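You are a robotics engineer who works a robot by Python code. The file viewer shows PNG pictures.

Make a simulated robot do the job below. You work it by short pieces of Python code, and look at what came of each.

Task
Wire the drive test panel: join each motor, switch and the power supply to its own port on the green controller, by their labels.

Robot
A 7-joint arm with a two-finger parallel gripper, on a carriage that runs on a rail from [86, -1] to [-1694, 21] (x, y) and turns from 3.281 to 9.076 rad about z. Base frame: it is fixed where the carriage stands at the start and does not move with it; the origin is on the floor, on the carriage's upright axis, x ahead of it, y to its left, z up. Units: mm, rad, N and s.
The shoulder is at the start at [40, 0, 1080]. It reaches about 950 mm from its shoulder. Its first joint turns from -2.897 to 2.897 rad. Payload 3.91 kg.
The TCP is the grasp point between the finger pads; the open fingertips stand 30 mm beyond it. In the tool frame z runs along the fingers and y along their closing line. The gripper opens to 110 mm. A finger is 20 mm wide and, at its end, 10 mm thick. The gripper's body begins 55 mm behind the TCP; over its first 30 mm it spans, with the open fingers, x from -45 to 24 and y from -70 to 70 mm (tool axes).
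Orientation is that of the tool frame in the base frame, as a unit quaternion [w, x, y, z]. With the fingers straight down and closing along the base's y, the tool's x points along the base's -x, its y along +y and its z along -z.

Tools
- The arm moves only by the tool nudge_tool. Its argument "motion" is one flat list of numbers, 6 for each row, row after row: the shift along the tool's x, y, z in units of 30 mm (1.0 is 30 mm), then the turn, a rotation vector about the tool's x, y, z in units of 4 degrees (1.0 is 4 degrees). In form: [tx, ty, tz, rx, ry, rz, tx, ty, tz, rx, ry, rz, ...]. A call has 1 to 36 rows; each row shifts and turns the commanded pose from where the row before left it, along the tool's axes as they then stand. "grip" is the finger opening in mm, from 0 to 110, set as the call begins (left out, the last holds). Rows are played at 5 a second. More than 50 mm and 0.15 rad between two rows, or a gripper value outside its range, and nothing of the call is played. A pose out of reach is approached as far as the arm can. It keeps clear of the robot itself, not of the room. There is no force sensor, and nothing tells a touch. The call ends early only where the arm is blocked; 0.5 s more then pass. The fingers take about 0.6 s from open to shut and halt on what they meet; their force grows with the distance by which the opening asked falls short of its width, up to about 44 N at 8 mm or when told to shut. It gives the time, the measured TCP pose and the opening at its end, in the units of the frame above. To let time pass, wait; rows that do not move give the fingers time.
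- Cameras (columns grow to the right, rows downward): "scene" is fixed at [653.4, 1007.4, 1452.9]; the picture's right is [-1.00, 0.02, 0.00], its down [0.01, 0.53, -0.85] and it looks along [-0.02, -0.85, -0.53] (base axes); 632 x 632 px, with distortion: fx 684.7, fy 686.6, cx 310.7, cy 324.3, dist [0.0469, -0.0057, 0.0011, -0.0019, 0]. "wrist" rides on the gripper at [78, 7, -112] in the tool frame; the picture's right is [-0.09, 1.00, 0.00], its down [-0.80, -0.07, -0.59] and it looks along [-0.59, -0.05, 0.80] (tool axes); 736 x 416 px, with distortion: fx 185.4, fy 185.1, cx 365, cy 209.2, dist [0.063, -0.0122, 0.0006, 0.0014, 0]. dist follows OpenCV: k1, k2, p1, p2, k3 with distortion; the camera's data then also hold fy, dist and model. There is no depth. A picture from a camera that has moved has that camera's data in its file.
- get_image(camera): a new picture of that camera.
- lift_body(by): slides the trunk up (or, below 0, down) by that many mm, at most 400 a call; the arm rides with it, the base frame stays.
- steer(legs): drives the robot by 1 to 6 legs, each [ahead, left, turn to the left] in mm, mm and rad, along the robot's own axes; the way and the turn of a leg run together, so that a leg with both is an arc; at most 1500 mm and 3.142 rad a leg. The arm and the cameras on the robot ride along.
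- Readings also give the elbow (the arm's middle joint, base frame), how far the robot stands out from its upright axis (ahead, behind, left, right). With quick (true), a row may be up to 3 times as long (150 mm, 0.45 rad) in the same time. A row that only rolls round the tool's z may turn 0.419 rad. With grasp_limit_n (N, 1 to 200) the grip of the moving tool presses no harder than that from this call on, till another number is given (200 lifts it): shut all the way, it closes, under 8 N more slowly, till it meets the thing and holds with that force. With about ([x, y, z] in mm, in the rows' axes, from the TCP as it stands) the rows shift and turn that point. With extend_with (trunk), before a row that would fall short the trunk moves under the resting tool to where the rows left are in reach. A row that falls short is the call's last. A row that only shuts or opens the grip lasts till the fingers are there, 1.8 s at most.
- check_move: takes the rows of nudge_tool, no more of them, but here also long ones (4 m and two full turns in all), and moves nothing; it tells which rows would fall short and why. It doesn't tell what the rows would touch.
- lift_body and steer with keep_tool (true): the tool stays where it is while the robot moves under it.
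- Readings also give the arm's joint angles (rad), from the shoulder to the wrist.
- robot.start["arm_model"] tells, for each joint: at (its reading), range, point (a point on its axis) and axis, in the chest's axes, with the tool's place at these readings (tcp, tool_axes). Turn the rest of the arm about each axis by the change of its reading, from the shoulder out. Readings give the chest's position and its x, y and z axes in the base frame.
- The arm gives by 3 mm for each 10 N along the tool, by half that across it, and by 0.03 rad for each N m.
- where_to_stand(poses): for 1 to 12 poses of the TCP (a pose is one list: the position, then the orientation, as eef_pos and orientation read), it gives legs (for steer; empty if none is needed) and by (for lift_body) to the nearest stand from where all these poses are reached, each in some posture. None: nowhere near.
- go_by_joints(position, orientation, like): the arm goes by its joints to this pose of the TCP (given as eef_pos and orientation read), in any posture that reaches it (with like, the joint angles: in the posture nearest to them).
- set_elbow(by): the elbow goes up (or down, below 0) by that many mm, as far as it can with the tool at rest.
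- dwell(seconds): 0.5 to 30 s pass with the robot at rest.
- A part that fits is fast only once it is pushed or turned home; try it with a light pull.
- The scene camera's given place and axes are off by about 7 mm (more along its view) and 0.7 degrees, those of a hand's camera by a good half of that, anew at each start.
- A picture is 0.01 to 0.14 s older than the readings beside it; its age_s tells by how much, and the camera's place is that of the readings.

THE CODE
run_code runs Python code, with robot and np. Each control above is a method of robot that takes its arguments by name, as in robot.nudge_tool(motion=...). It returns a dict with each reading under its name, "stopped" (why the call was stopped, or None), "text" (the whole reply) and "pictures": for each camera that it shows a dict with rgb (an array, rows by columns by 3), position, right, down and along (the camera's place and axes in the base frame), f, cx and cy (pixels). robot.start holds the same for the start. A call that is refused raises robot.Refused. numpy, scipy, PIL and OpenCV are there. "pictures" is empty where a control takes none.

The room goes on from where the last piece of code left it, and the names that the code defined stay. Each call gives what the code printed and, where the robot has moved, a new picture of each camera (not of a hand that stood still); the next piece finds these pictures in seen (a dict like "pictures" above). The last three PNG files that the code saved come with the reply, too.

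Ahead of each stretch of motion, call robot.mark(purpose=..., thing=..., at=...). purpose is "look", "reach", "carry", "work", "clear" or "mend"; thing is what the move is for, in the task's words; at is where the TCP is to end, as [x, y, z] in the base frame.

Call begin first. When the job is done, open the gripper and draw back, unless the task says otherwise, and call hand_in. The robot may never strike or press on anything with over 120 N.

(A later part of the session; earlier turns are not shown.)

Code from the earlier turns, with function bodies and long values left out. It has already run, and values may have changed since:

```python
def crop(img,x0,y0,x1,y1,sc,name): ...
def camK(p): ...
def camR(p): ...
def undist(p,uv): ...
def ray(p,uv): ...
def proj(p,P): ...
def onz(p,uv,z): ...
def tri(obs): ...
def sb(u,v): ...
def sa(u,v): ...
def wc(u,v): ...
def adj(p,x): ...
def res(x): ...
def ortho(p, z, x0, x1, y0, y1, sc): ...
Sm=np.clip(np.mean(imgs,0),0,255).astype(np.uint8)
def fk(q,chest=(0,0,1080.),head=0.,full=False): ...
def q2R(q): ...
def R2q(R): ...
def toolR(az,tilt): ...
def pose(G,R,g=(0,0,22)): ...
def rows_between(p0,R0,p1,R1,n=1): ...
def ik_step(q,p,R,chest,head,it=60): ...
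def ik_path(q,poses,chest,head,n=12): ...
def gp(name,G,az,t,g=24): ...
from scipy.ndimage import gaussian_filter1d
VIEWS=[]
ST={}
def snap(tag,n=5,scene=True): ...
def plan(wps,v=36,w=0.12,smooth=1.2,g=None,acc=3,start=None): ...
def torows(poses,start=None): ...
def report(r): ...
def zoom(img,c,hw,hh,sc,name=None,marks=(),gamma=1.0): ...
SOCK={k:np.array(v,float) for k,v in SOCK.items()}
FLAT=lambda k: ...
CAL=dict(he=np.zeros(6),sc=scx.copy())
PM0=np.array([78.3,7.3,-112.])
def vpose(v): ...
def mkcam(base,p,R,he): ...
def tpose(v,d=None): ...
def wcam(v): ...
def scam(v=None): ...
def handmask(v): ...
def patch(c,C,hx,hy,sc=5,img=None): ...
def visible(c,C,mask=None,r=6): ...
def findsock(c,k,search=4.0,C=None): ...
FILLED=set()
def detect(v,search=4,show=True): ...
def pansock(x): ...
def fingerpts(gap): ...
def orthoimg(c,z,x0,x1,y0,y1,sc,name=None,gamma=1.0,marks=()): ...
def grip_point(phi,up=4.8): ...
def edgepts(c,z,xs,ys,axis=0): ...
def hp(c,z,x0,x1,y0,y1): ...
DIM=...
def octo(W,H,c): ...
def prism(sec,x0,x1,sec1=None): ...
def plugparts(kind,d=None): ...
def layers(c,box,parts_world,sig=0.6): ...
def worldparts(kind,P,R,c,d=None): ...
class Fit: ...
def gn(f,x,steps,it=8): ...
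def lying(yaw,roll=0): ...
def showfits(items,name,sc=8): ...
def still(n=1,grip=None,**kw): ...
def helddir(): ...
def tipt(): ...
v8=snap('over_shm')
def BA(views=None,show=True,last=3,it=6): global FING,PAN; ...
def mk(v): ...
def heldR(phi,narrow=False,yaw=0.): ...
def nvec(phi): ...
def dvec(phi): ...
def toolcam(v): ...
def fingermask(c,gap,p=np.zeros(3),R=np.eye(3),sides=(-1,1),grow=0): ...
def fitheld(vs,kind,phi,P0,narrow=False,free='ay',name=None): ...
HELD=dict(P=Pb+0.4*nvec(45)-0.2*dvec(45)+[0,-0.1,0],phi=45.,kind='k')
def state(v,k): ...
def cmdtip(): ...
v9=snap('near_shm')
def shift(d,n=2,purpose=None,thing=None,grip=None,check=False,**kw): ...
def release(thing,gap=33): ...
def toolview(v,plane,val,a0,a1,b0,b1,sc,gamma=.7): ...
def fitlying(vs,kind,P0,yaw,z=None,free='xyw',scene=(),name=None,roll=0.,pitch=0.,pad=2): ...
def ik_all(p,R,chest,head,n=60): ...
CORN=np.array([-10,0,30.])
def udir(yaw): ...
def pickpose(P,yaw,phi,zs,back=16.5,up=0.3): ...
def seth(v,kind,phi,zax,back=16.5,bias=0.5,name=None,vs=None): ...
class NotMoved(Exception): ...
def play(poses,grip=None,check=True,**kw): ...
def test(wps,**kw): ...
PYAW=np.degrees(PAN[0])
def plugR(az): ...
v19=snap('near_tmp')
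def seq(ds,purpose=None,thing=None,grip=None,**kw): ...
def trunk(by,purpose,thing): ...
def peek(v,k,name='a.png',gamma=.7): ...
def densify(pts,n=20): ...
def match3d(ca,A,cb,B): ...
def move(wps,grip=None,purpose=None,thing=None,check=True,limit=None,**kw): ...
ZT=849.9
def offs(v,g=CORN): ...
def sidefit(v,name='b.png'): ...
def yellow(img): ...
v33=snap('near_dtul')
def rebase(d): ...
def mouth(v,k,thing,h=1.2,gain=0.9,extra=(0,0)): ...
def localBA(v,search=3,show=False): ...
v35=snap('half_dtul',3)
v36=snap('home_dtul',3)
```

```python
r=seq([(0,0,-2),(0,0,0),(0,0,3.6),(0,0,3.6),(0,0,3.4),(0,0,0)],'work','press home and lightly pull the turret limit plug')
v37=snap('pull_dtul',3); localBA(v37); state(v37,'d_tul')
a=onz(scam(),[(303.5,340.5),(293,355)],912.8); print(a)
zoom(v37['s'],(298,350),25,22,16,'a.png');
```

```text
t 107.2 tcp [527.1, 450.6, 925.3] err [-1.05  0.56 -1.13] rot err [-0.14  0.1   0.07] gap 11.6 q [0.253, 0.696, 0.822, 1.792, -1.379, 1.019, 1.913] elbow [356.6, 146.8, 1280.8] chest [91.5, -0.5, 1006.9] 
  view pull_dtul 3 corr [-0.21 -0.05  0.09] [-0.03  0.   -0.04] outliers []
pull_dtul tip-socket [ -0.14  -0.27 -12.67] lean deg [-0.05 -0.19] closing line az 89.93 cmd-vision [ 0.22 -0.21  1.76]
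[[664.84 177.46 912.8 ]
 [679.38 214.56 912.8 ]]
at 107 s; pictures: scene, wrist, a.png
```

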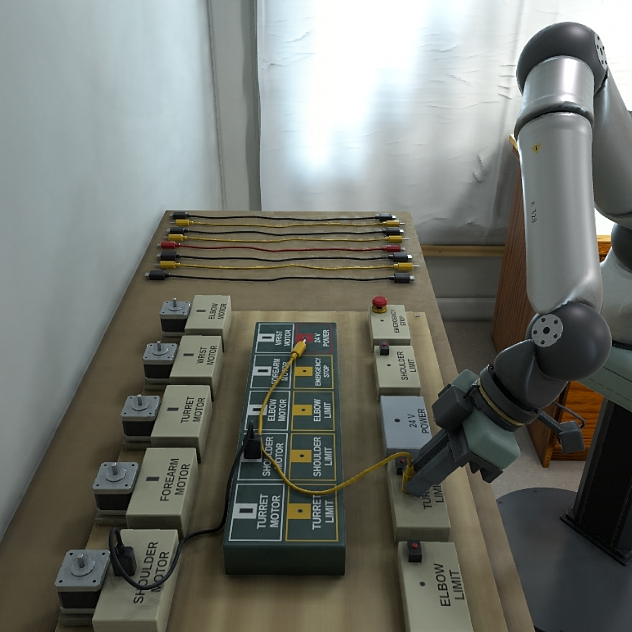

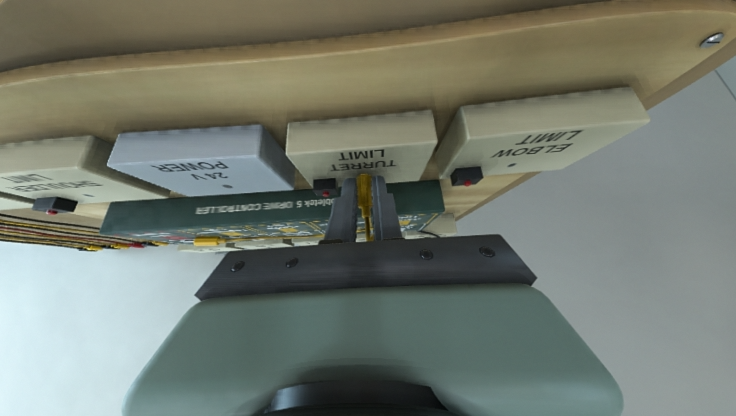

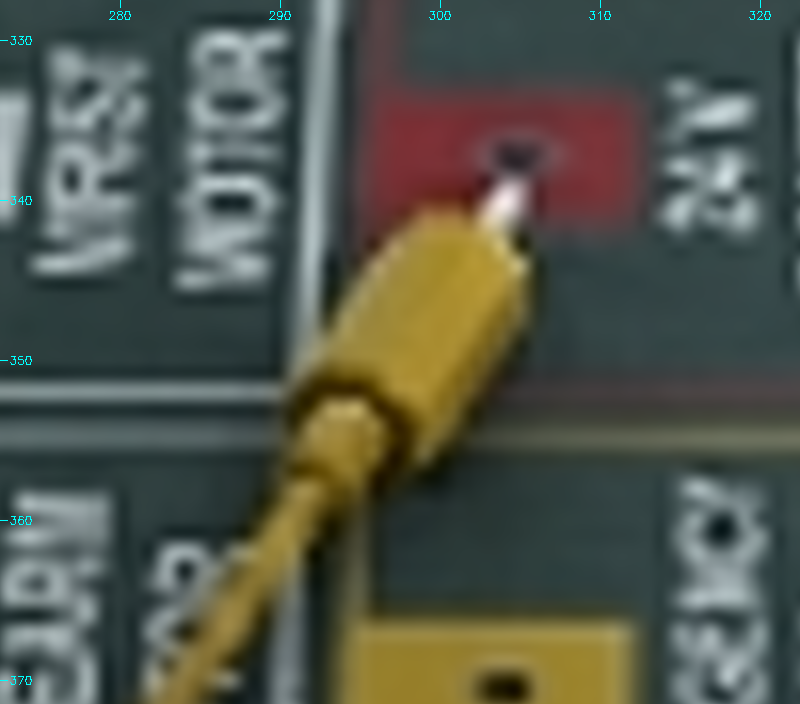

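```python
rebase([0.1,-0.2,0.5])
def fitscene(v,kind,P0,yaw,name=None):
    c=scam(v); P0=np.array(P0,float); x=np.array([0,0,0.])
    for rep in range(2):
        F=Fit(c,kind,P0+np.r_[x[:2],0],lying(yaw+x[2]),pad=3-rep)
        x,rr=gn(lambda x:F.res(P0+np.r_[x[:2],0],lying(yaw+x[2])),x,np.array([.5,.7,1.5]))
    if name: showfits([(F,P0+np.r_[x[:2],0],lying(yaw+x[2]),None)],name,10)
    print('scene fit',P0+np.r_[x[:2],0],yaw+x[2]); return P0+np.r_[x[:2],0],yaw+x[2]
a=onz(scam(),[(301.8,344),(295.2,353.5)],912.9); PB,YB=fitscene(v37,'y',a[0],np.degrees(np.arctan2(*(a[0]-a[1])[1::-1]))%360)
C,R=pickpose(PB,YB+6,45,906.4,back=17.5)
G0=ST['p']+ST['R']@CORN; z=ST['R'][:,2]
wps=[(G0-36*z,ST['R'],14),((560,390,1010),toolR(200,-18)),((650,250,1000),toolR(240,20)),(C+[2,6,26],R,22)]
print(test(wps+[(C,R)],g=CORN,v=38))
release('turret limit plug',20)
r=move(wps,g=CORN,v=38,grip=None,purpose='reach',thing='free plug of the turret limit lead')
v38=snap('overB8'); FILLED.add('p_24v'); localBA(v38); FILLED.discard('p_24v')
PB,YB=fitlying([v38],'y',PB,YB,name='a.png')
```

```text
scene fit [668.03 188.42 912.9 ] 249.67522668068167
every row is in reach
t 107.8 tcp [528.7, 450.4, 925.7] err [ 0.65  0.16 -0.23] rot err [-0.11  0.24 -0.04] gap 19.6 q [0.255, 0.696, 0.824, 1.791, -1.377, 1.021, 1.909] elbow [357.2, 146.5, 1281.6] chest [91.4, -0.6, 1007.2] 
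t 112.7 tcp [677.5, 225.7, 960.5] err [-0.36  0.62 -0.48] rot err [ 0.07  0.08 -0.31] gap 19.6 q [0.363, 1.019, 0.581, 0.965, -0.923, 1.951, -0.574] elbow [446.7, 133.9, 1177.8] chest [91.4, -0.7, 1007.4] 
  view overB8 4 corr [-0.44  0.08  0.28] [-0.03  0.03 -0.01] outliers []
front [667.93 187.49 912.9 ] yaw 249.8 pitch 0.0 roll 0.0 rms 0.94
at 113 s; pictures: scene, wrist, a.png
```

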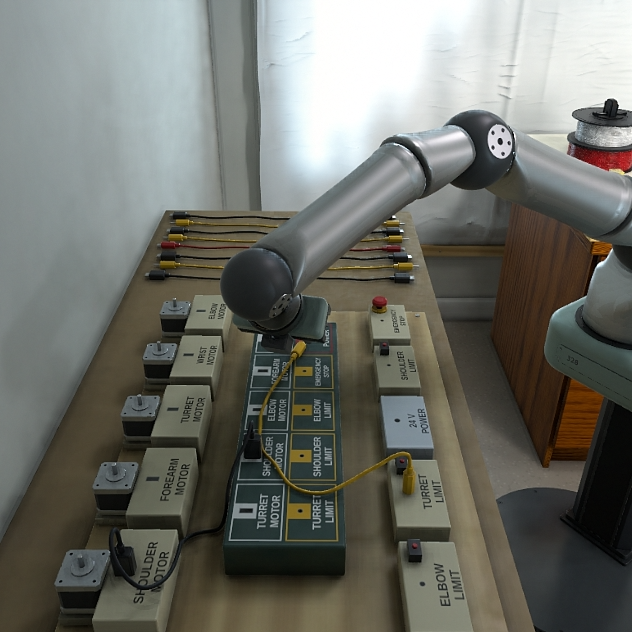

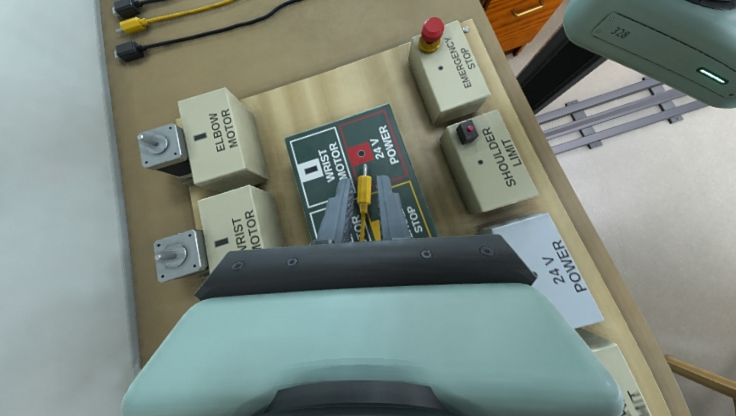

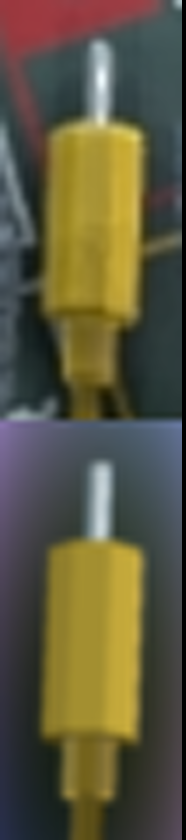

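```python
def grab(v,P,yaw,phi,zs,kind,thing,back=16.5,dyaw=0,gap=None,zax=None,hide=()):
    C,R=pickpose(P,yaw,phi,zs,back=back,up=0.1); R=toolR(yaw+dyaw,90-phi); o=offs(v)
    move([(C+o*0.6,R)],g=CORN,v=11,grip=gap,purpose='reach',thing=thing)
    still(1,0)
    w=snap('got'); h=[k for k in hide if k not in FILLED]; FILLED.update(h); localBA(w); FILLED.difference_update(h)
    seth(w,kind,phi,zs+DIM[kind]['H']/2 if zax is None else zax,back=back,bias=0.2,name='a.png'); return w
v39=grab(v38,PB,YB,45,906.4,'y','free plug of the turret limit lead',back=18,dyaw=6,gap=27,hide=['p_24v'])
```

```text
t 114.2 tcp [678.1, 218.2, 934.4] err [ 0.03  0.19 -0.32] rot err [ 0.07  0.08 -0.46] gap 26.6 q [0.36, 1.03, 0.532, 1.004, -0.894, 1.89, -0.56] elbow [447.7, 135.4, 1171.6] chest [91.3, -0.7, 1007.3] 
t 114.7 tcp [678.1, 218.2, 934.5] err [ 0.03  0.19 -0.22] rot err [0.17 0.   0.  ] gap 11.7 q [0.36, 1.026, 0.532, 1.012, -0.897, 1.883, -0.564] elbow [447.0, 133.8, 1174.0] chest [91.4, -0.6, 1007.3] 
  view got 6 corr [-0.26  0.43  0.72] [-0.05  0.04  0.02] outliers []
corner z 906.9 delta 6.19 phi 45.0 front [ 8.16  0.21 39.41] ahead of corner 19.5 1.88
at 115 s; pictures: scene, wrist, a.png
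```

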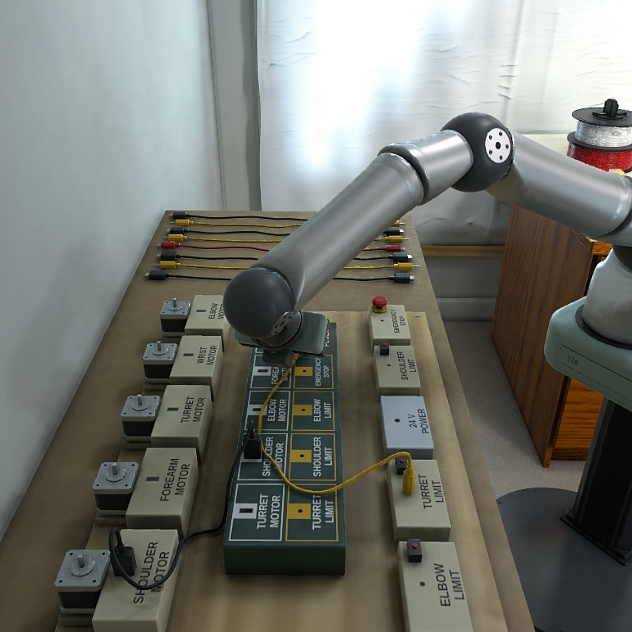

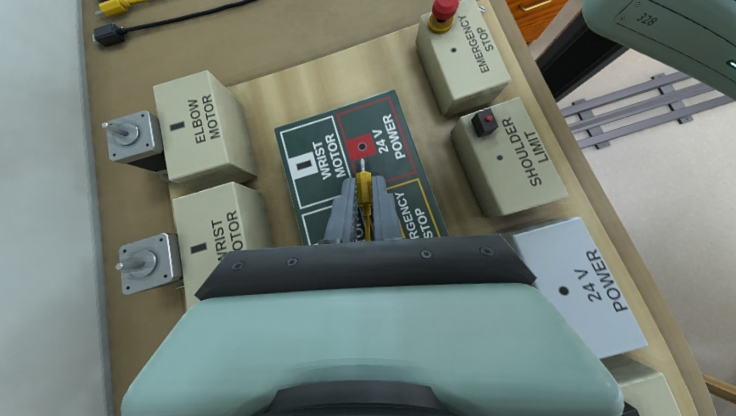

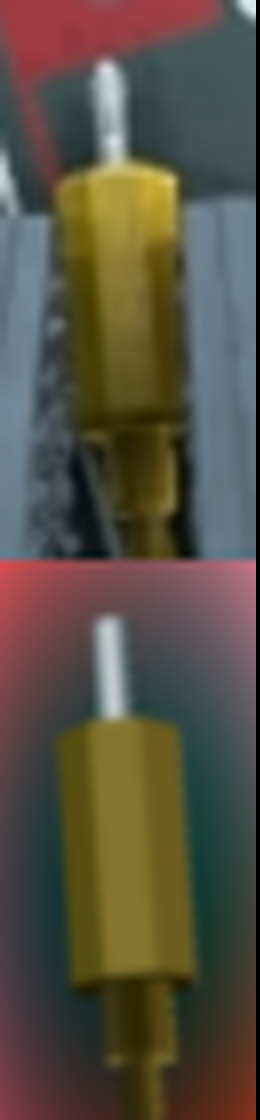

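```python
GT=tipt(); T0=cmdtip(); S=SOCK['p_tul']; RP=plugR(280)
wps=[(T0+[0,8,40],ST['R'],18),((655,260,1030),toolR(262,10)),((625,400,1130),toolR(272,-30)),((615,555,1050),RP),((650,535,965),RP,26),(S+[0,2,26],RP,18),(S+[0,0,7],RP,10)]
print(len(plan(wps,v=36)),test(wps,v=36))
r=move(wps,v=36,purpose='carry',thing='turret limit lead to its controller port')
v40=snap('near_ptul'); localBA(v40,4); state(v40,'p_tul'); peek(v40,'p_tul'); print(fitheld([v40],'y',HELD['phi'],HELD['P'],free='ayw'))
```

```text
30 every row is in reach
t 121.1 tcp [670.9, 474.2, 959.7] err [-0.25  0.92 -0.63] rot err [-0.36 -0.35 -0.12] gap 11.7 q [0.648, 1.117, 1.105, 1.173, -0.283, 0.867, -1.075] elbow [472.5, 52.6, 1158.0] chest [90.4, -1.9, 1007.7] 
  view near_ptul 4 corr [-0.08  0.1   0.16] [-0.02  0.01  0.01] outliers []
near_ptul tip-socket [-0.28  1.36  6.44] lean deg [ 0.28 -0.34] closing line az -170.14 cmd-vision [ 0.27 -1.35  0.57]
(array([ 7.7 ,  0.37, 38.95]), {'a': np.float64(-0.66), 'y': np.float64(0.16), 'w': np.float64(-0.01)}, np.float64(1.53))
at 121 s; pictures: scene, wrist, a.png
```

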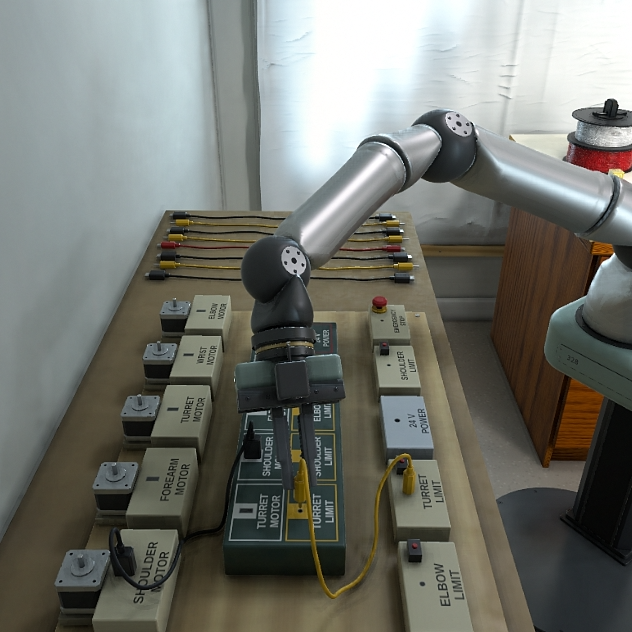

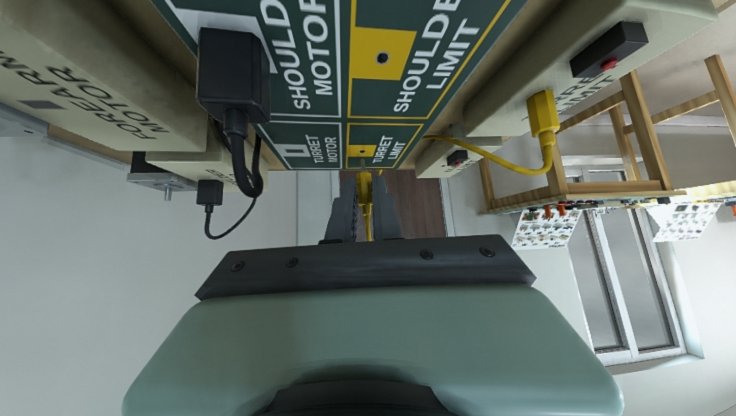

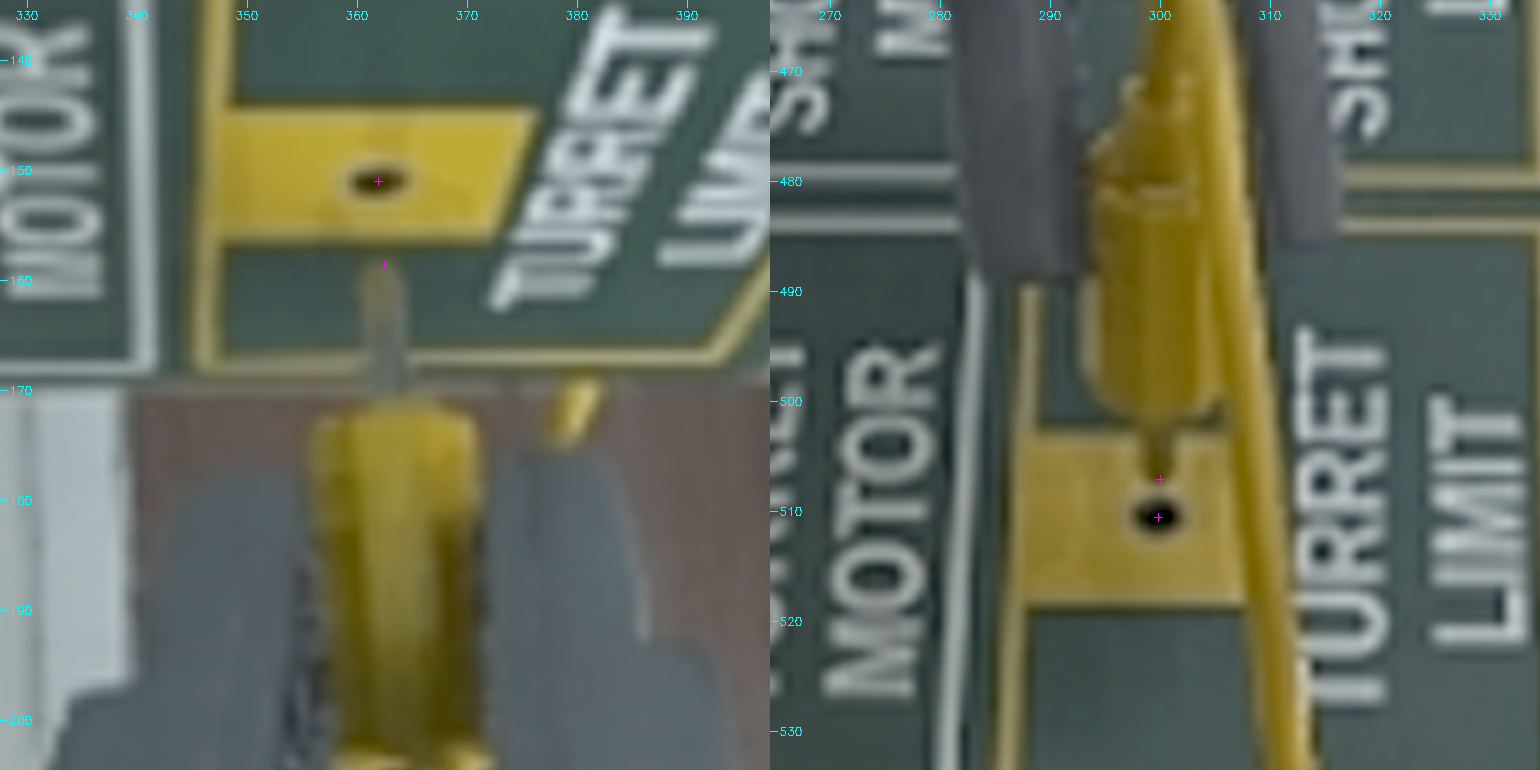

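```python
HOME={'k':8.3,'y':12.7,'r':8.4}
def tomouth(v,k,thing,tol=0.65):
    w=mouth(v,k,thing)
    for i in range(2):
        e=state(w,k)
        if np.hypot(*e[:2])<=tol and e[2]<2.5: break
        w=mouth(w,k,thing,h=min(max(e[2],0.9),1.2),gain=0.7)
    return w
def presshome(w,k,thing,over=7.0):
    p,R=tpose(w); e=p+R@tipt()-SOCK[k]; base=(w['cmd'][0]+w['cmd'][1]@tipt()-(p+R@tipt()))[2]
    assert np.hypot(*e[:2])<0.9, 'not lined up'
    d1=e[2]+6.5
    seq([(-e[0]*.5,-e[1]*.5,-1.5)]+[(0,0,-(d1-1.5)/3)]*3,'work','press '+thing+' home')
    u=snap('half_'+k,3); localBA(u); e1=state(u,k)
    if e1[2]>-1.5: peek(u,k); raise NotMoved('the tip does not enter')
    d2=HOME[HELD['kind']]+over-6.5; n=int(d2/2.5)+1
    up=over+1.2
    seq([(0,0,-d2/n)]*n+[(0,0,0)]+[(0,0,up/3)]*3+[(0,0,0)],'work','press '+thing+' home and pull lightly')
    u=snap('pull_'+k); localBA(u); e2=state(u,k); peek(u,k)
    P,q,_=fitheld([u],HELD['kind'],HELD['phi'],HELD['P'],narrow=HELD.get('narrow',False),free='ay')
    print('depth %.2f (home %.1f), shift in grip %.2f, pull %.1f mm'%(-e2[2],HOME[HELD['kind']],q['a'],offs(u,tipt())[2]-base))
    return u
v41=tomouth(v40,'p_tul','turret limit lead to its controller port')
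v42=presshome(v41,'p_tul','the turret limit plug')
```

```text
near_ptul tip-socket [-0.28  1.36  6.44] lean deg [ 0.28 -0.34] closing line az -170.14 cmd-vision [ 0.27 -1.35  0.57]
t 121.8 tcp [671.5, 473.4, 954.8] err [ 0.1   1.34 -0.29] rot err [-0.41 -0.25 -0.16] gap 11.7 q [0.649, 1.126, 1.103, 1.175, -0.283, 0.864, -1.08] elbow [470.7, 52.1, 1158.2] chest [90.5, -1.9, 1007.6] 
  view mouth_p_tul 3 corr [ 0.06 -0.25 -0.35] [0.03 0.04 0.03] outliers []
mouth_p_tul tip-socket [0.8  0.2  1.33] lean deg [ 0.19 -0.29] closing line az -170.13 cmd-vision [-0.56 -1.41  0.43]
mouth_p_tul tip-socket [0.8  0.2  1.33] lean deg [ 0.19 -0.29] closing line az -170.13 cmd-vision [-0.56 -1.41  0.43]
mouth_p_tul tip-socket [0.8  0.2  1.33] lean deg [ 0.19 -0.29] closing line az -170.13 cmd-vision [-0.56 -1.41  0.43]
t 122.3 tcp [670.9, 472.0, 955.1] err [0.06 0.08 0.14] rot err [-0.43 -0.37 -0.3 ] gap 11.7 q [0.651, 1.122, 1.103, 1.182, -0.283, 0.859, -1.079] elbow [472.3, 51.7, 1156.4] chest [90.3, -1.9, 1007.7] 
  view mouth_p_tul 3 corr [-0.82  0.54  0.15] [0.06 0.06 0.05] outliers []
mouth_p_tul tip-socket [-0.55  0.45  1.46] lean deg [ 0.26 -0.29] closing line az -170.14 cmd-vision [ 0.18 -1.79  0.2 ]
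mouth_p_tul tip-socket [-0.55  0.45  1.46] lean deg [ 0.26 -0.29] closing line az -170.14 cmd-vision [ 0.18 -1.79  0.2 ]
mouth_p_tul tip-socket [-0.55  0.45  1.46] lean deg [ 0.26 -0.29] closing line az -170.14 cmd-vision [ 0.18 -1.79  0.2 ]
t 122.8 tcp [671.9, 471.0, 955.1] err [ 0.68 -0.61  0.4 ] rot err [-0.43 -0.37 -0.3 ] gap 11.7 q [0.653, 1.124, 1.103, 1.178, -0.283, 0.862, -1.082] elbow [472.1, 50.2, 1155.6] chest [90.4, -2.0, 1007.6] 
  view mouth_p_tul 3 corr [0.08 0.36 0.13] [0.08 0.03 0.07] outliers []
mouth_p_tul tip-socket [ 0.71 -0.75  1.41] lean deg [ 0.25 -0.32] closing line az -170.16 cmd-vision [-0.7  -0.89  0.  ]
Traceback (most recent call last):
  File "code63", line 25, in <module>
    v42=presshome(v41,'p_tul','the turret limit plug')
  File "code63", line 12, in presshome
    assert np.hypot(*e[:2])<0.9, 'not lined up'
           ^^^^^^^^^^^^^^^^^^^^
AssertionError: not lined up
at 123 s; pictures: scene, wrist, a.png
```

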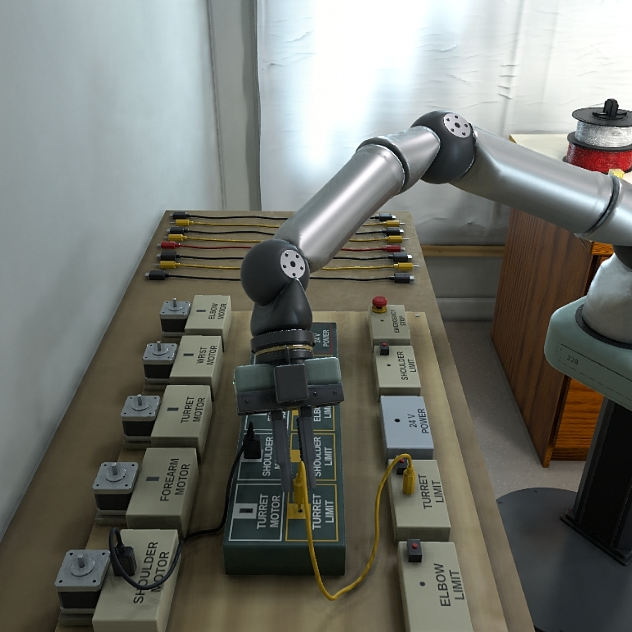

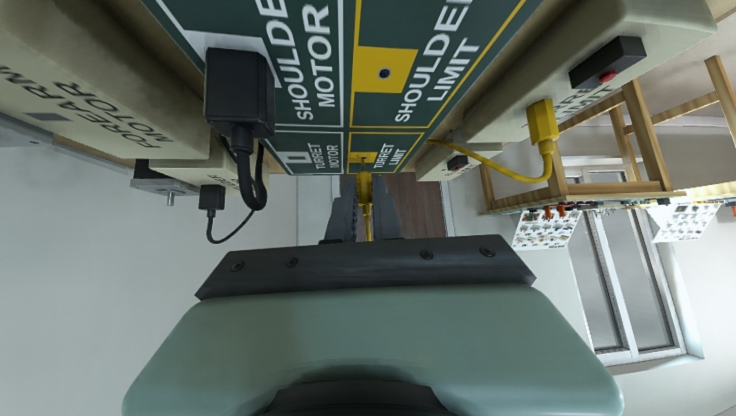

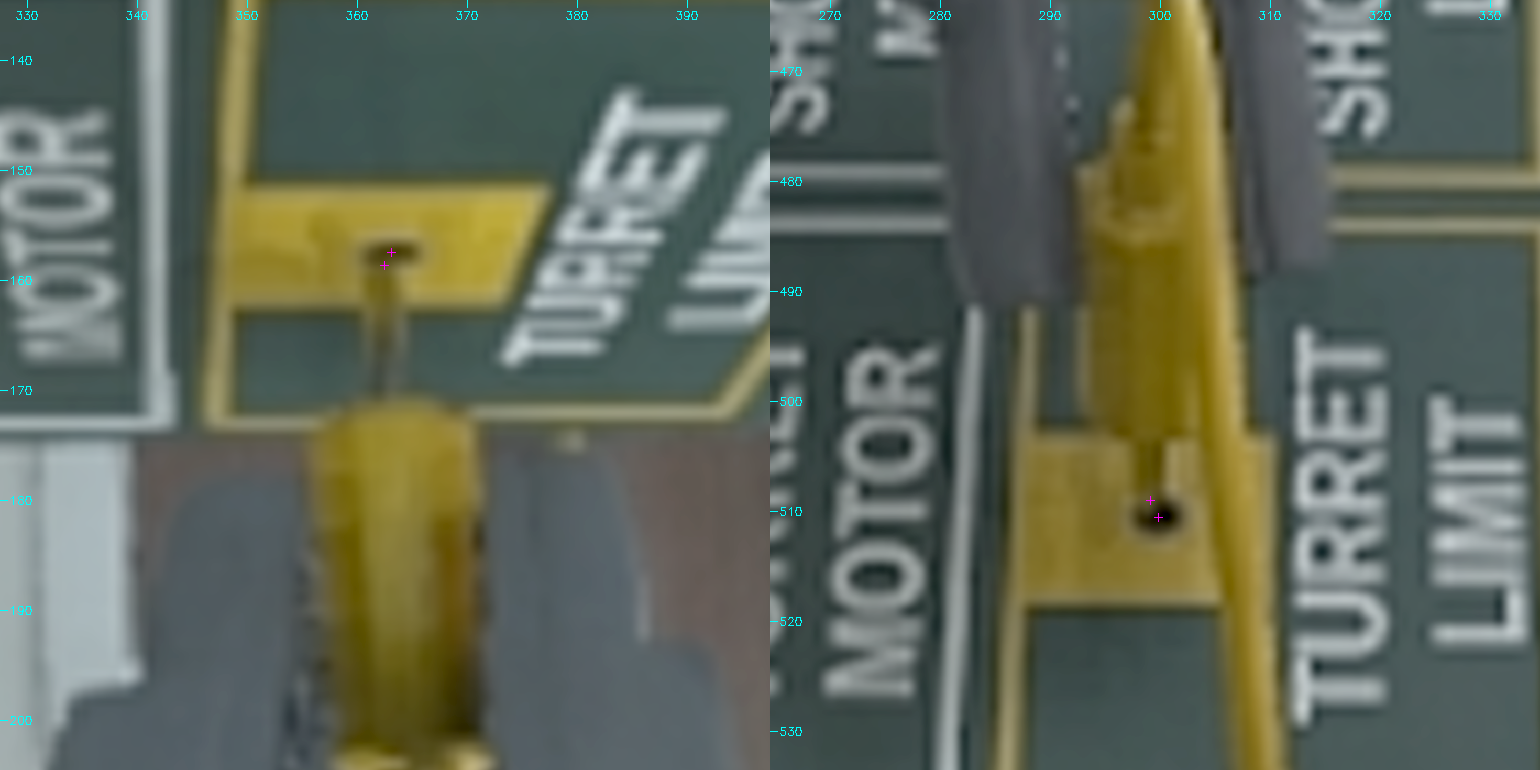

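```python
def presshome(w,k,thing,over=7.0,tol=1.25,g=0.3):
    p,R=tpose(w); e=p+R@tipt()-SOCK[k]; base=(w['cmd'][0]+w['cmd'][1]@tipt()-(p+R@tipt()))[2]
    assert np.hypot(*e[:2])<tol, 'not lined up'
    d1=e[2]+6.5
    seq([(-e[0]*g,-e[1]*g,-1.5)]+[(0,0,-(d1-1.5)/3)]*3,'work','press '+thing+' home')
    u=snap('half_'+k,3); localBA(u); e1=state(u,k)
    if e1[2]>-1.5: peek(u,k); raise NotMoved('the tip does not enter')
    d2=HOME[HELD['kind']]+over-6.5; n=int(d2/2.5)+1
    up=over+1.2
    seq([(0,0,-d2/n)]*n+[(0,0,0)]+[(0,0,up/3)]*3+[(0,0,0)],'work','press '+thing+' home and pull lightly')
    u=snap('pull_'+k); localBA(u); e2=state(u,k); peek(u,k)
    P,q,_=fitheld([u],HELD['kind'],HELD['phi'],HELD['P'],narrow=HELD.get('narrow',False),free='ay')
    print('depth %.2f (home %.1f), shift in grip %.2f, pull %.1f mm'%(-e2[2],HOME[HELD['kind']],q['a'],offs(u,tipt())[2]-base))
    return u
v42=presshome(v41,'p_tul','the turret limit plug')
```

```text
t 124.1 tcp [670.5, 472.3, 948.4] err [-0.51  0.47  1.61] rot err [ 0.24 -0.04 -0.11] gap 11.7 q [0.656, 1.138, 1.105, 1.183, -0.281, 0.852, -1.093] elbow [475.4, 49.1, 1151.1] chest [90.2, -1.9, 1007.7] 
  view half_p_tul 3 corr [ 0.89 -0.4  -0.64] [-0.02  0.05 -0.03] outliers []
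half_p_tul tip-socket [-0.24 -0.11 -5.51] lean deg [-0.04  0.2 ] closing line az -170.02 cmd-vision [ 0.07 -1.31 -1.03]
t 126.3 tcp [670.9, 471.7, 939.5] err [-0.11 -0.13 -2.29] rot err [ 0.01  0.01 -0.07] gap 11.7 q [0.654, 1.145, 1.098, 1.189, -0.283, 0.843, -1.098] elbow [477.8, 47.6, 1150.2] chest [90.4, -1.7, 1007.5] 
  view pull_p_tul 3 corr [0.18 0.44 0.59] [0.06 0.03 0.03] outliers []
pull_p_tul tip-socket [ -0.11   0.05 -13.91] lean deg [-0.01  0.02] closing line az -170.00 cmd-vision [-0.06 -1.46  2.4 ]
depth 13.91 (home 12.7), shift in grip -0.26, pull 2.4 mm
at 126 s; pictures: scene, wrist, a.png
```

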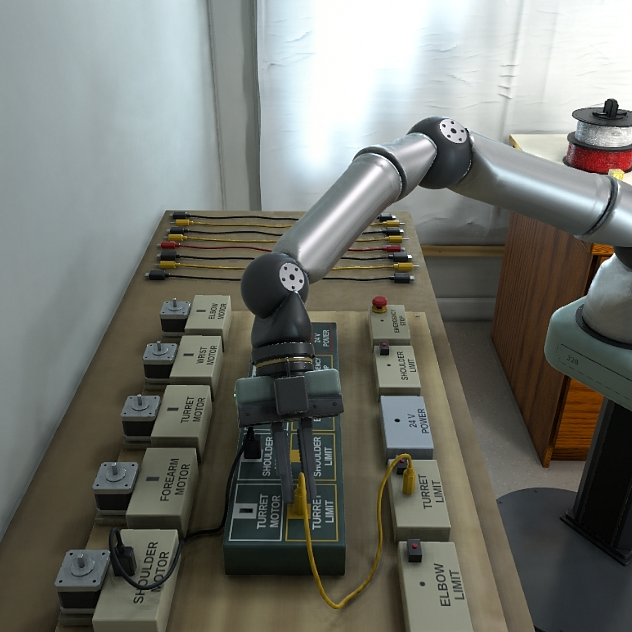

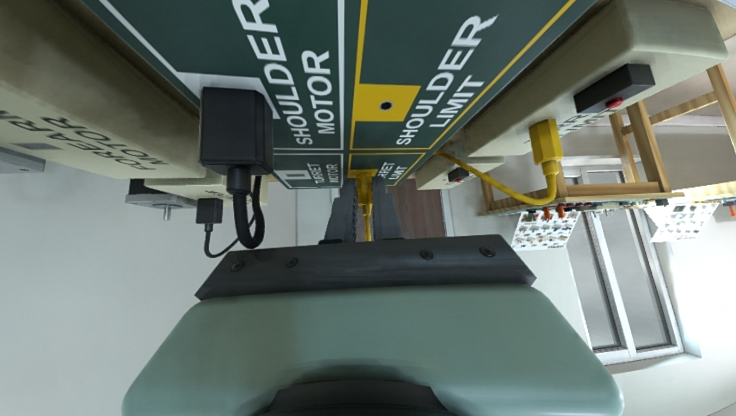

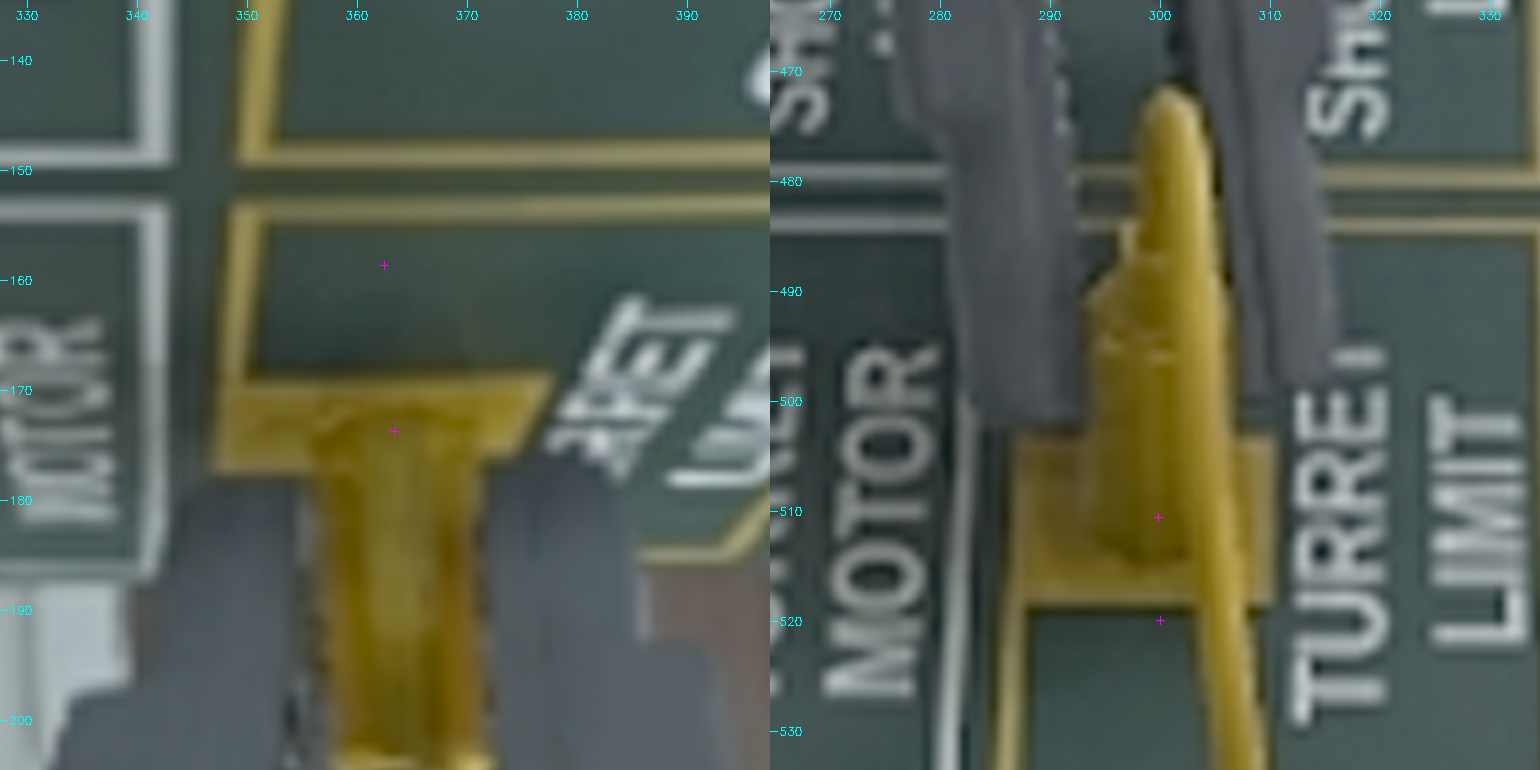

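```python
def tonear(P,yaw,kind,phi,thing,vias,gap,back=16.5,rel=None,relgap=None,ret=36):
    C,R=pickpose(P,yaw,phi,ZT,back=back)
    G0=ST['p']+ST['R']@CORN; z=ST['R'][:,2]
    wps=[(G0-ret*z+[0,0,4],ST['R'],14)]+vias+[(C-8*udir(yaw)+[0,0,75],toolR(yaw+3,86-phi)),(C-3*udir(yaw)+[0,0,24],R,18)]
    t=test(wps+[(C,R)],g=CORN,v=42,w=0.135)
    if 'every row' not in t: raise NotMoved(t)
    release(rel,relgap or gap)
    move(wps,g=CORN,v=42,w=0.135,purpose='reach',thing=thing)
    v=snap('over'); localBA(v)
    P,yaw=fitlying([v],kind,P,yaw,name='a.png'); return v,P,yaw
v43,P7,Y7=tonear(np.array([470.5,-122.2,856.2]),178.7,'k',36,'black lead for the forearm motor',[((660,380,1030),toolR(265,-25)),((590,130,1030),toolR(220,15))],32,rel='turret limit plug')
```

```text
t 126.9 tcp [672.8, 471.4, 942.1] err [ 1.79 -0.43  0.31] rot err [-0.1   0.05  0.04] gap 31.9 q [0.654, 1.145, 1.098, 1.183, -0.281, 0.848, -1.098] elbow [477.8, 47.6, 1150.2] chest [90.4, -1.9, 1007.7] 
t 132.7 tcp [507.2, -125.2, 899.4] err [-1.18 -2.14 -0.52] rot err [ 0.04  0.   -0.14] gap 31.9 q [1.119, 0.801, 0.314, 1.592, -0.325, 1.742, -0.01] elbow [388.1, -105.4, 1245.7] chest [89.7, -0.6, 1006.4] 
  view over 1 corr [0.52 0.33 0.46] [ 0.04 -0.01 -0.04] outliers []
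front [ 469.75 -121.54  856.2 ] yaw 178.8 pitch 0.0 roll 0.0 rms 0.83
at 133 s; pictures: scene, wrist, a.png
```

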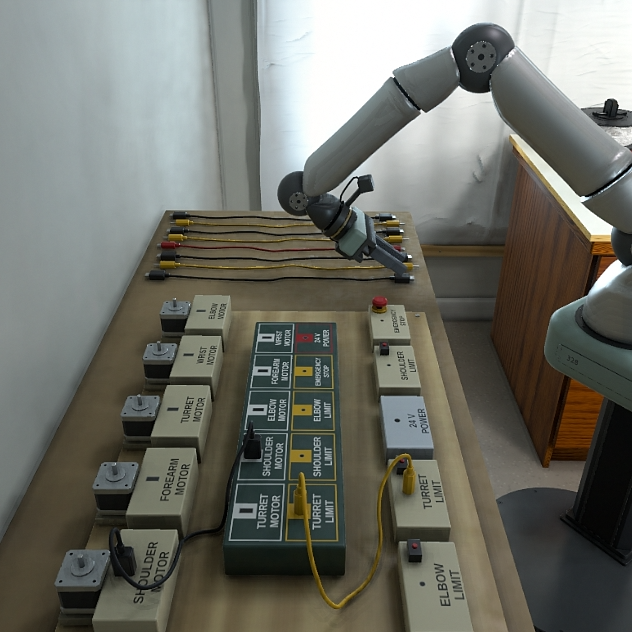

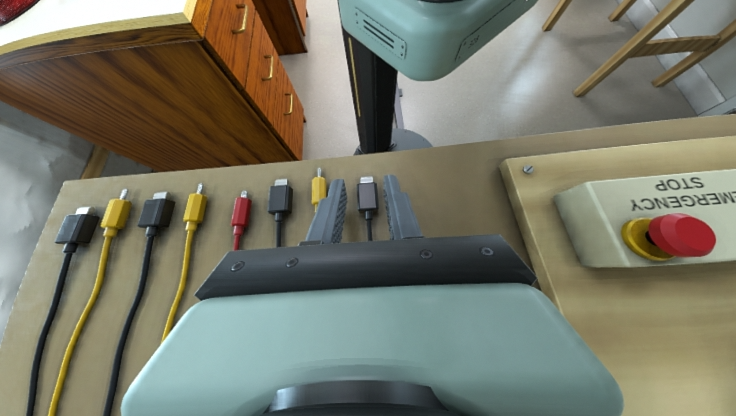

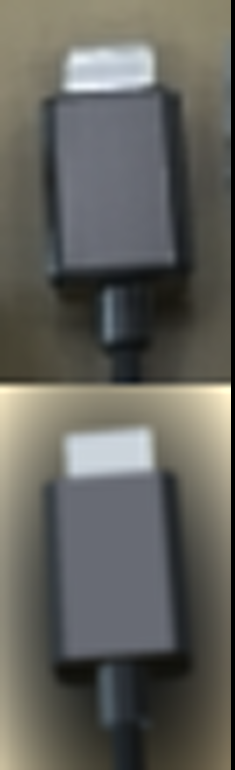

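```python
v44=grab(v43,P7,Y7,36,ZT,'k','black lead for the forearm motor',back=17)
assert 17.5<ST['r']['finger_gap']<20
GT=tipt(); T0=cmdtip(); y0=T0[1]; S=SOCK['p_fom']; RP=plugR(270+PYAW)
wps=[(T0+[6,0,65],toolR(180,50),24),((520,y0,1000),toolR(180,18)),((590,y0+5,1110),toolR(185,-15)),((655,-50,1165),toolR(205,-34)),((715,130,1085),toolR(250,-36)),(S+[8,4,45],RP),(S+[0,0,7],RP,12)]
print(len(plan(wps,v=38)))
r=move(wps,v=38,purpose='carry',thing='forearm motor lead to its controller port')
v45=snap('near_pfom'); localBA(v45,4); state(v45,'p_fom'); peek(v45,'p_fom'); print(fitheld([v45],'k',HELD['phi'],HELD['P'],free='ayw'))
```

```text
t 133.8 tcp [506.0, -120.6, 876.9] err [0.18 1.38 1.03] rot err [-0.01  0.   -0.31] gap 31.9 q [1.11, 0.836, 0.304, 1.604, -0.328, 1.696, 0.002] elbow [399.0, -109.5, 1234.9] chest [89.8, -0.7, 1006.4] 
t 134.3 tcp [506.3, -120.6, 876.9] err [0.48 1.38 1.03] rot err [-0.01  0.   -0.31] gap 19.1 q [1.11, 0.838, 0.304, 1.6, -0.328, 1.698, 0.002] elbow [398.5, -107.8, 1232.6] chest [89.7, -0.7, 1006.5] 
corner z 850.5 delta 5.92 phi 36.0 front [ 4.72  0.04 40.21] ahead of corner 16.9 1.0
34
t 141.6 tcp [718.6, 224.7, 955.7] err [-2.04  2.27 -1.77] rot err [ 0.05 -0.26 -0.29] gap 19.1 q [0.939, 0.808, 0.717, 1.414, 0.147, 0.913, -1.436] elbow [410.3, -42.9, 1247.7] chest [89.8, -0.7, 1005.9] 
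  view near_pfom 9 corr [ 0.65 -0.7   0.32] [0.07 0.02 0.05] outliers []
near_pfom tip-socket [-0.07  1.11  5.33] lean deg [0.21 0.09] closing line az 179.05 cmd-vision [ 0.1  -1.13  1.65]
(array([ 4.6 ,  0.22, 40.05]), {'a': np.float64(-0.2), 'y': np.float64(0.19), 'w': np.float64(0.68)}, np.float64(1.3))
at 142 s; pictures: scene, wrist, a.png
```

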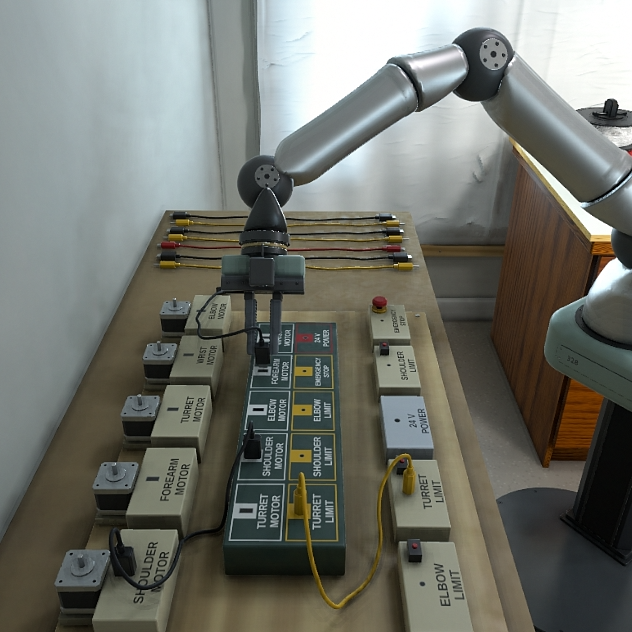

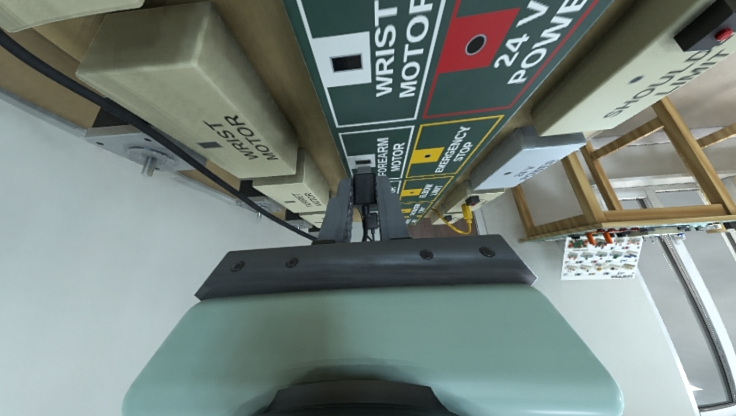

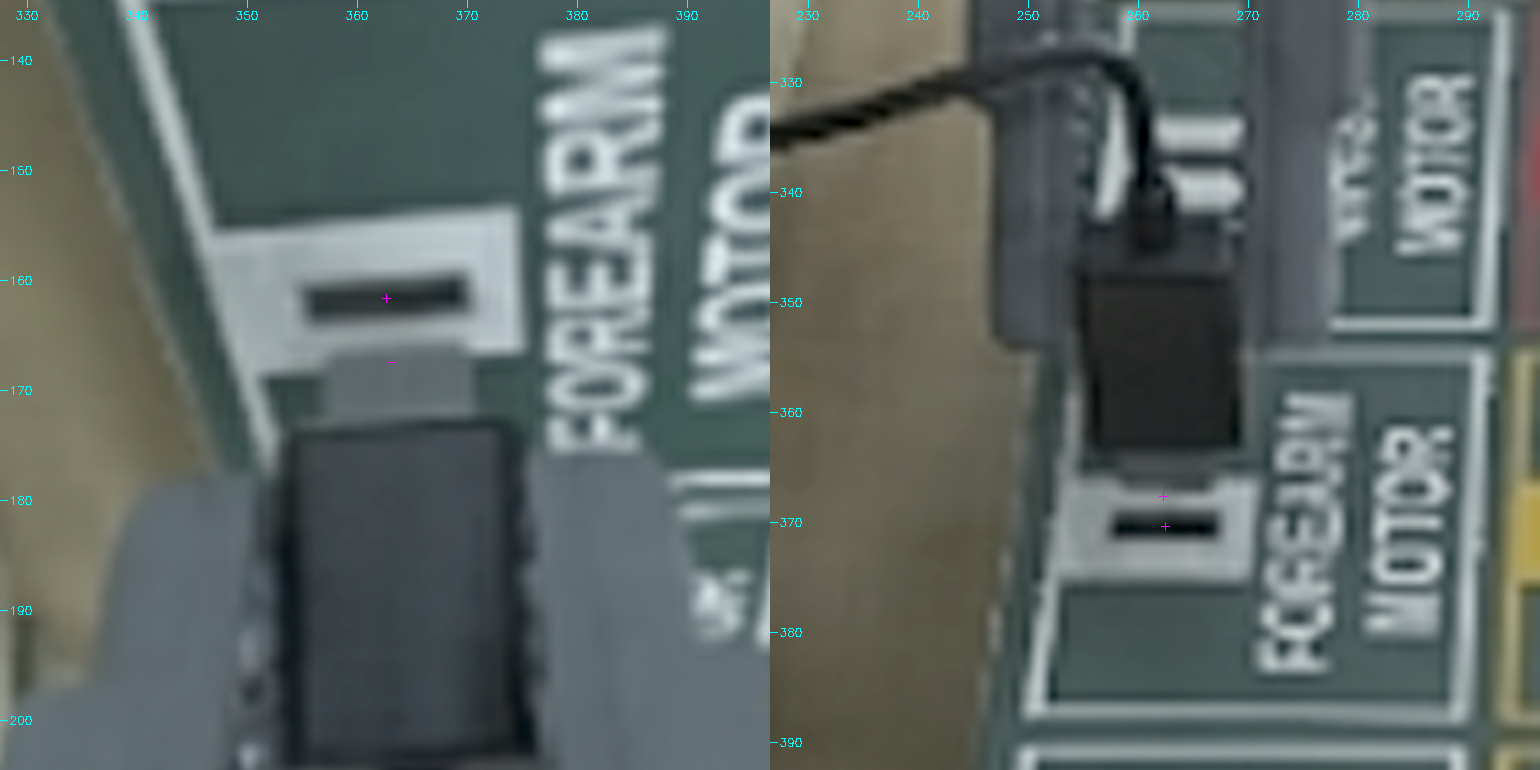

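```python
class FitBG(Fit):
    def __init__(s,c,kind,P,R,bg,mask=None,pad=3):
        Fit.__init__(s,c,kind,P,R,mask,pad); x0,y0,w,h=s.box; s.G=bg[y0:y0+h,x0:x0+w].reshape(-1,3).astype(float)/128
    def res(s,P,R,d=None,full=False):
        ids,Lr=layers(s.c,s.box,worldparts(s.kind,P,R,s.c,d),sig=0.5); out=[];fu=[]
        for ch in range(3):
            g=(s.G[:,ch]*Lr[:,0])[:,None]; A=np.c_[Lr[:,1:],g,g*s.B[:,:2]]; a=A[s.sel]; I=s.I[s.sel,ch]
            pr=np.r_[np.full(Lr.shape[1]-1,I.mean()*.6),110,0,0]
            co=pr+np.linalg.solve(a.T@a+0.02*np.eye(a.shape[1]),a.T@(I-a@pr)); out.append(a@co-I); fu.append(A@co)
        if full: return np.clip(np.array(fu).T,0,255).reshape(s.box[3],s.box[2],3).astype(np.uint8)
        return np.concatenate(out)/12
def refine(v,name='b.png',apply=True,front=14):
    p,R=tpose(v); k=HELD['kind']; ph=HELD['phi']; P0=HELD['P'].copy(); Rh=heldR(ph,HELD.get('narrow',False)); gap=v['rd']['finger_gap']
    Pw,_,_=fitheld([v],k,ph,P0,narrow=HELD.get('narrow',False),free='ay')
    cam=PM0+CAL['he'][:3]; u=(cam-Pw); u=u/abs(u@nvec(ph))      # along the wrist camera's ray, 1 mm of h
    cs=scam(v); m=fingermask(cs,gap,p,R,grow=1)
    # only the plug's front part counts
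    back=np.array([(x,y,z) for x in(-front,-70) for y in(-13,13) for z in(-13,13)])@(R@Rh).T+p+R@Pw
    ctr=proj(cs,[p+R@(Pw-front*dvec(ph)),p+R@(Pw+8*dvec(ph))]); dv=(ctr[1]-ctr[0])/np.linalg.norm(ctr[1]-ctr[0])
    U,V=np.meshgrid(np.arange(632),np.arange(632)); m[((U-ctr[0,0])*dv[0]+(V-ctr[0,1])*dv[1])<0]=1
    F=FitBG(cs,k,p+R@Pw,R@Rh,Sm,mask=m,pad=3)
    hs=np.arange(-3,3.01,0.25); cst=np.array([np.sqrt(1+(F.res(p+R@(Pw+h*u),R@Rh)/2)**2).sum() for h in hs]); cs_=gaussian_filter1d(cst,1,mode='nearest'); i=cs_.argmin()
    h=hs[i]
    if 0<i<len(hs)-1: h+=0.25*0.5*(cs_[i-1]-cs_[i+1])/(cs_[i-1]-2*cs_[i]+cs_[i+1])
    Pn=Pw+h*u
    print('refine h %.2f'%h,'delta %.2f'%((Pn-CORN)@nvec(ph)),'front',Pn,'cost',(cst-cst.min())[::2].round(0))
    if name: showfits([(F,p+R@Pn,R@Rh,None)],name,10)
    if apply: HELD['P']=Pn
    return Pn
save=dict(HELD)
HELD.update(P=np.array([5.52,0.11,36.1]),phi=44.8,kind='k'); refine(v19,None,False)
HELD.update(P=np.array([7.8,0.06,38.26]),phi=45,kind='k'); refine(v9,None,False); refine(v8,None,False)
HELD.update(P=np.array([8.16,0.21,39.41]),phi=45,kind='y'); refine(v40,None,False)
HELD.update(P=np.array([4.84,-0.05,38.]),phi=36,kind='y'); refine(v33,None,False)
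HELD.update(save); refine(v45); state(v45,'p_fom'); peek(v45,'p_fom')
```

```text
refine h -0.64 delta 6.07 front [ 4.98  0.2  36.47] cost [66. 51. 33. 17.  4.  0. 11. 33. 61. 77. 82. 86. 85.]
refine h 0.79 delta 7.53 front [ 8.43  0.49 37.78] cost [213. 190. 169. 146. 116.  81.  35.   6.   3.  26.  61.  86.  83.]
refine h -0.20 delta 6.55 front [ 7.95  0.23 38.69] cost [30. 23. 18. 12.  6.  1.  0.  9. 23. 36. 45. 56. 55.]
refine h 0.62 delta 6.81 front [ 7.9   0.34 38.27] cost [49. 39. 31. 25. 20. 14.  6.  0.  3.  9. 19. 29. 40.]
refine h -0.66 delta 6.64 front [ 4.41 -0.37 38.54] cost [44. 25. 15. 10.  3.  0. 11. 29. 34. 39. 44. 46. 51.]
refine h 1.53 delta 7.45 front [ 5.25  0.11 38.34] cost [144. 108.  78.  62.  62.  59.  48.  28.   8.   0.   6.  29.  50.]
near_pfom tip-socket [-0.17 -0.42  6.53] lean deg [0.21 0.09] closing line az 179.05 cmd-vision [ 0.11 -1.13  1.66]
at 142 s; pictures: b.png, a.png
```

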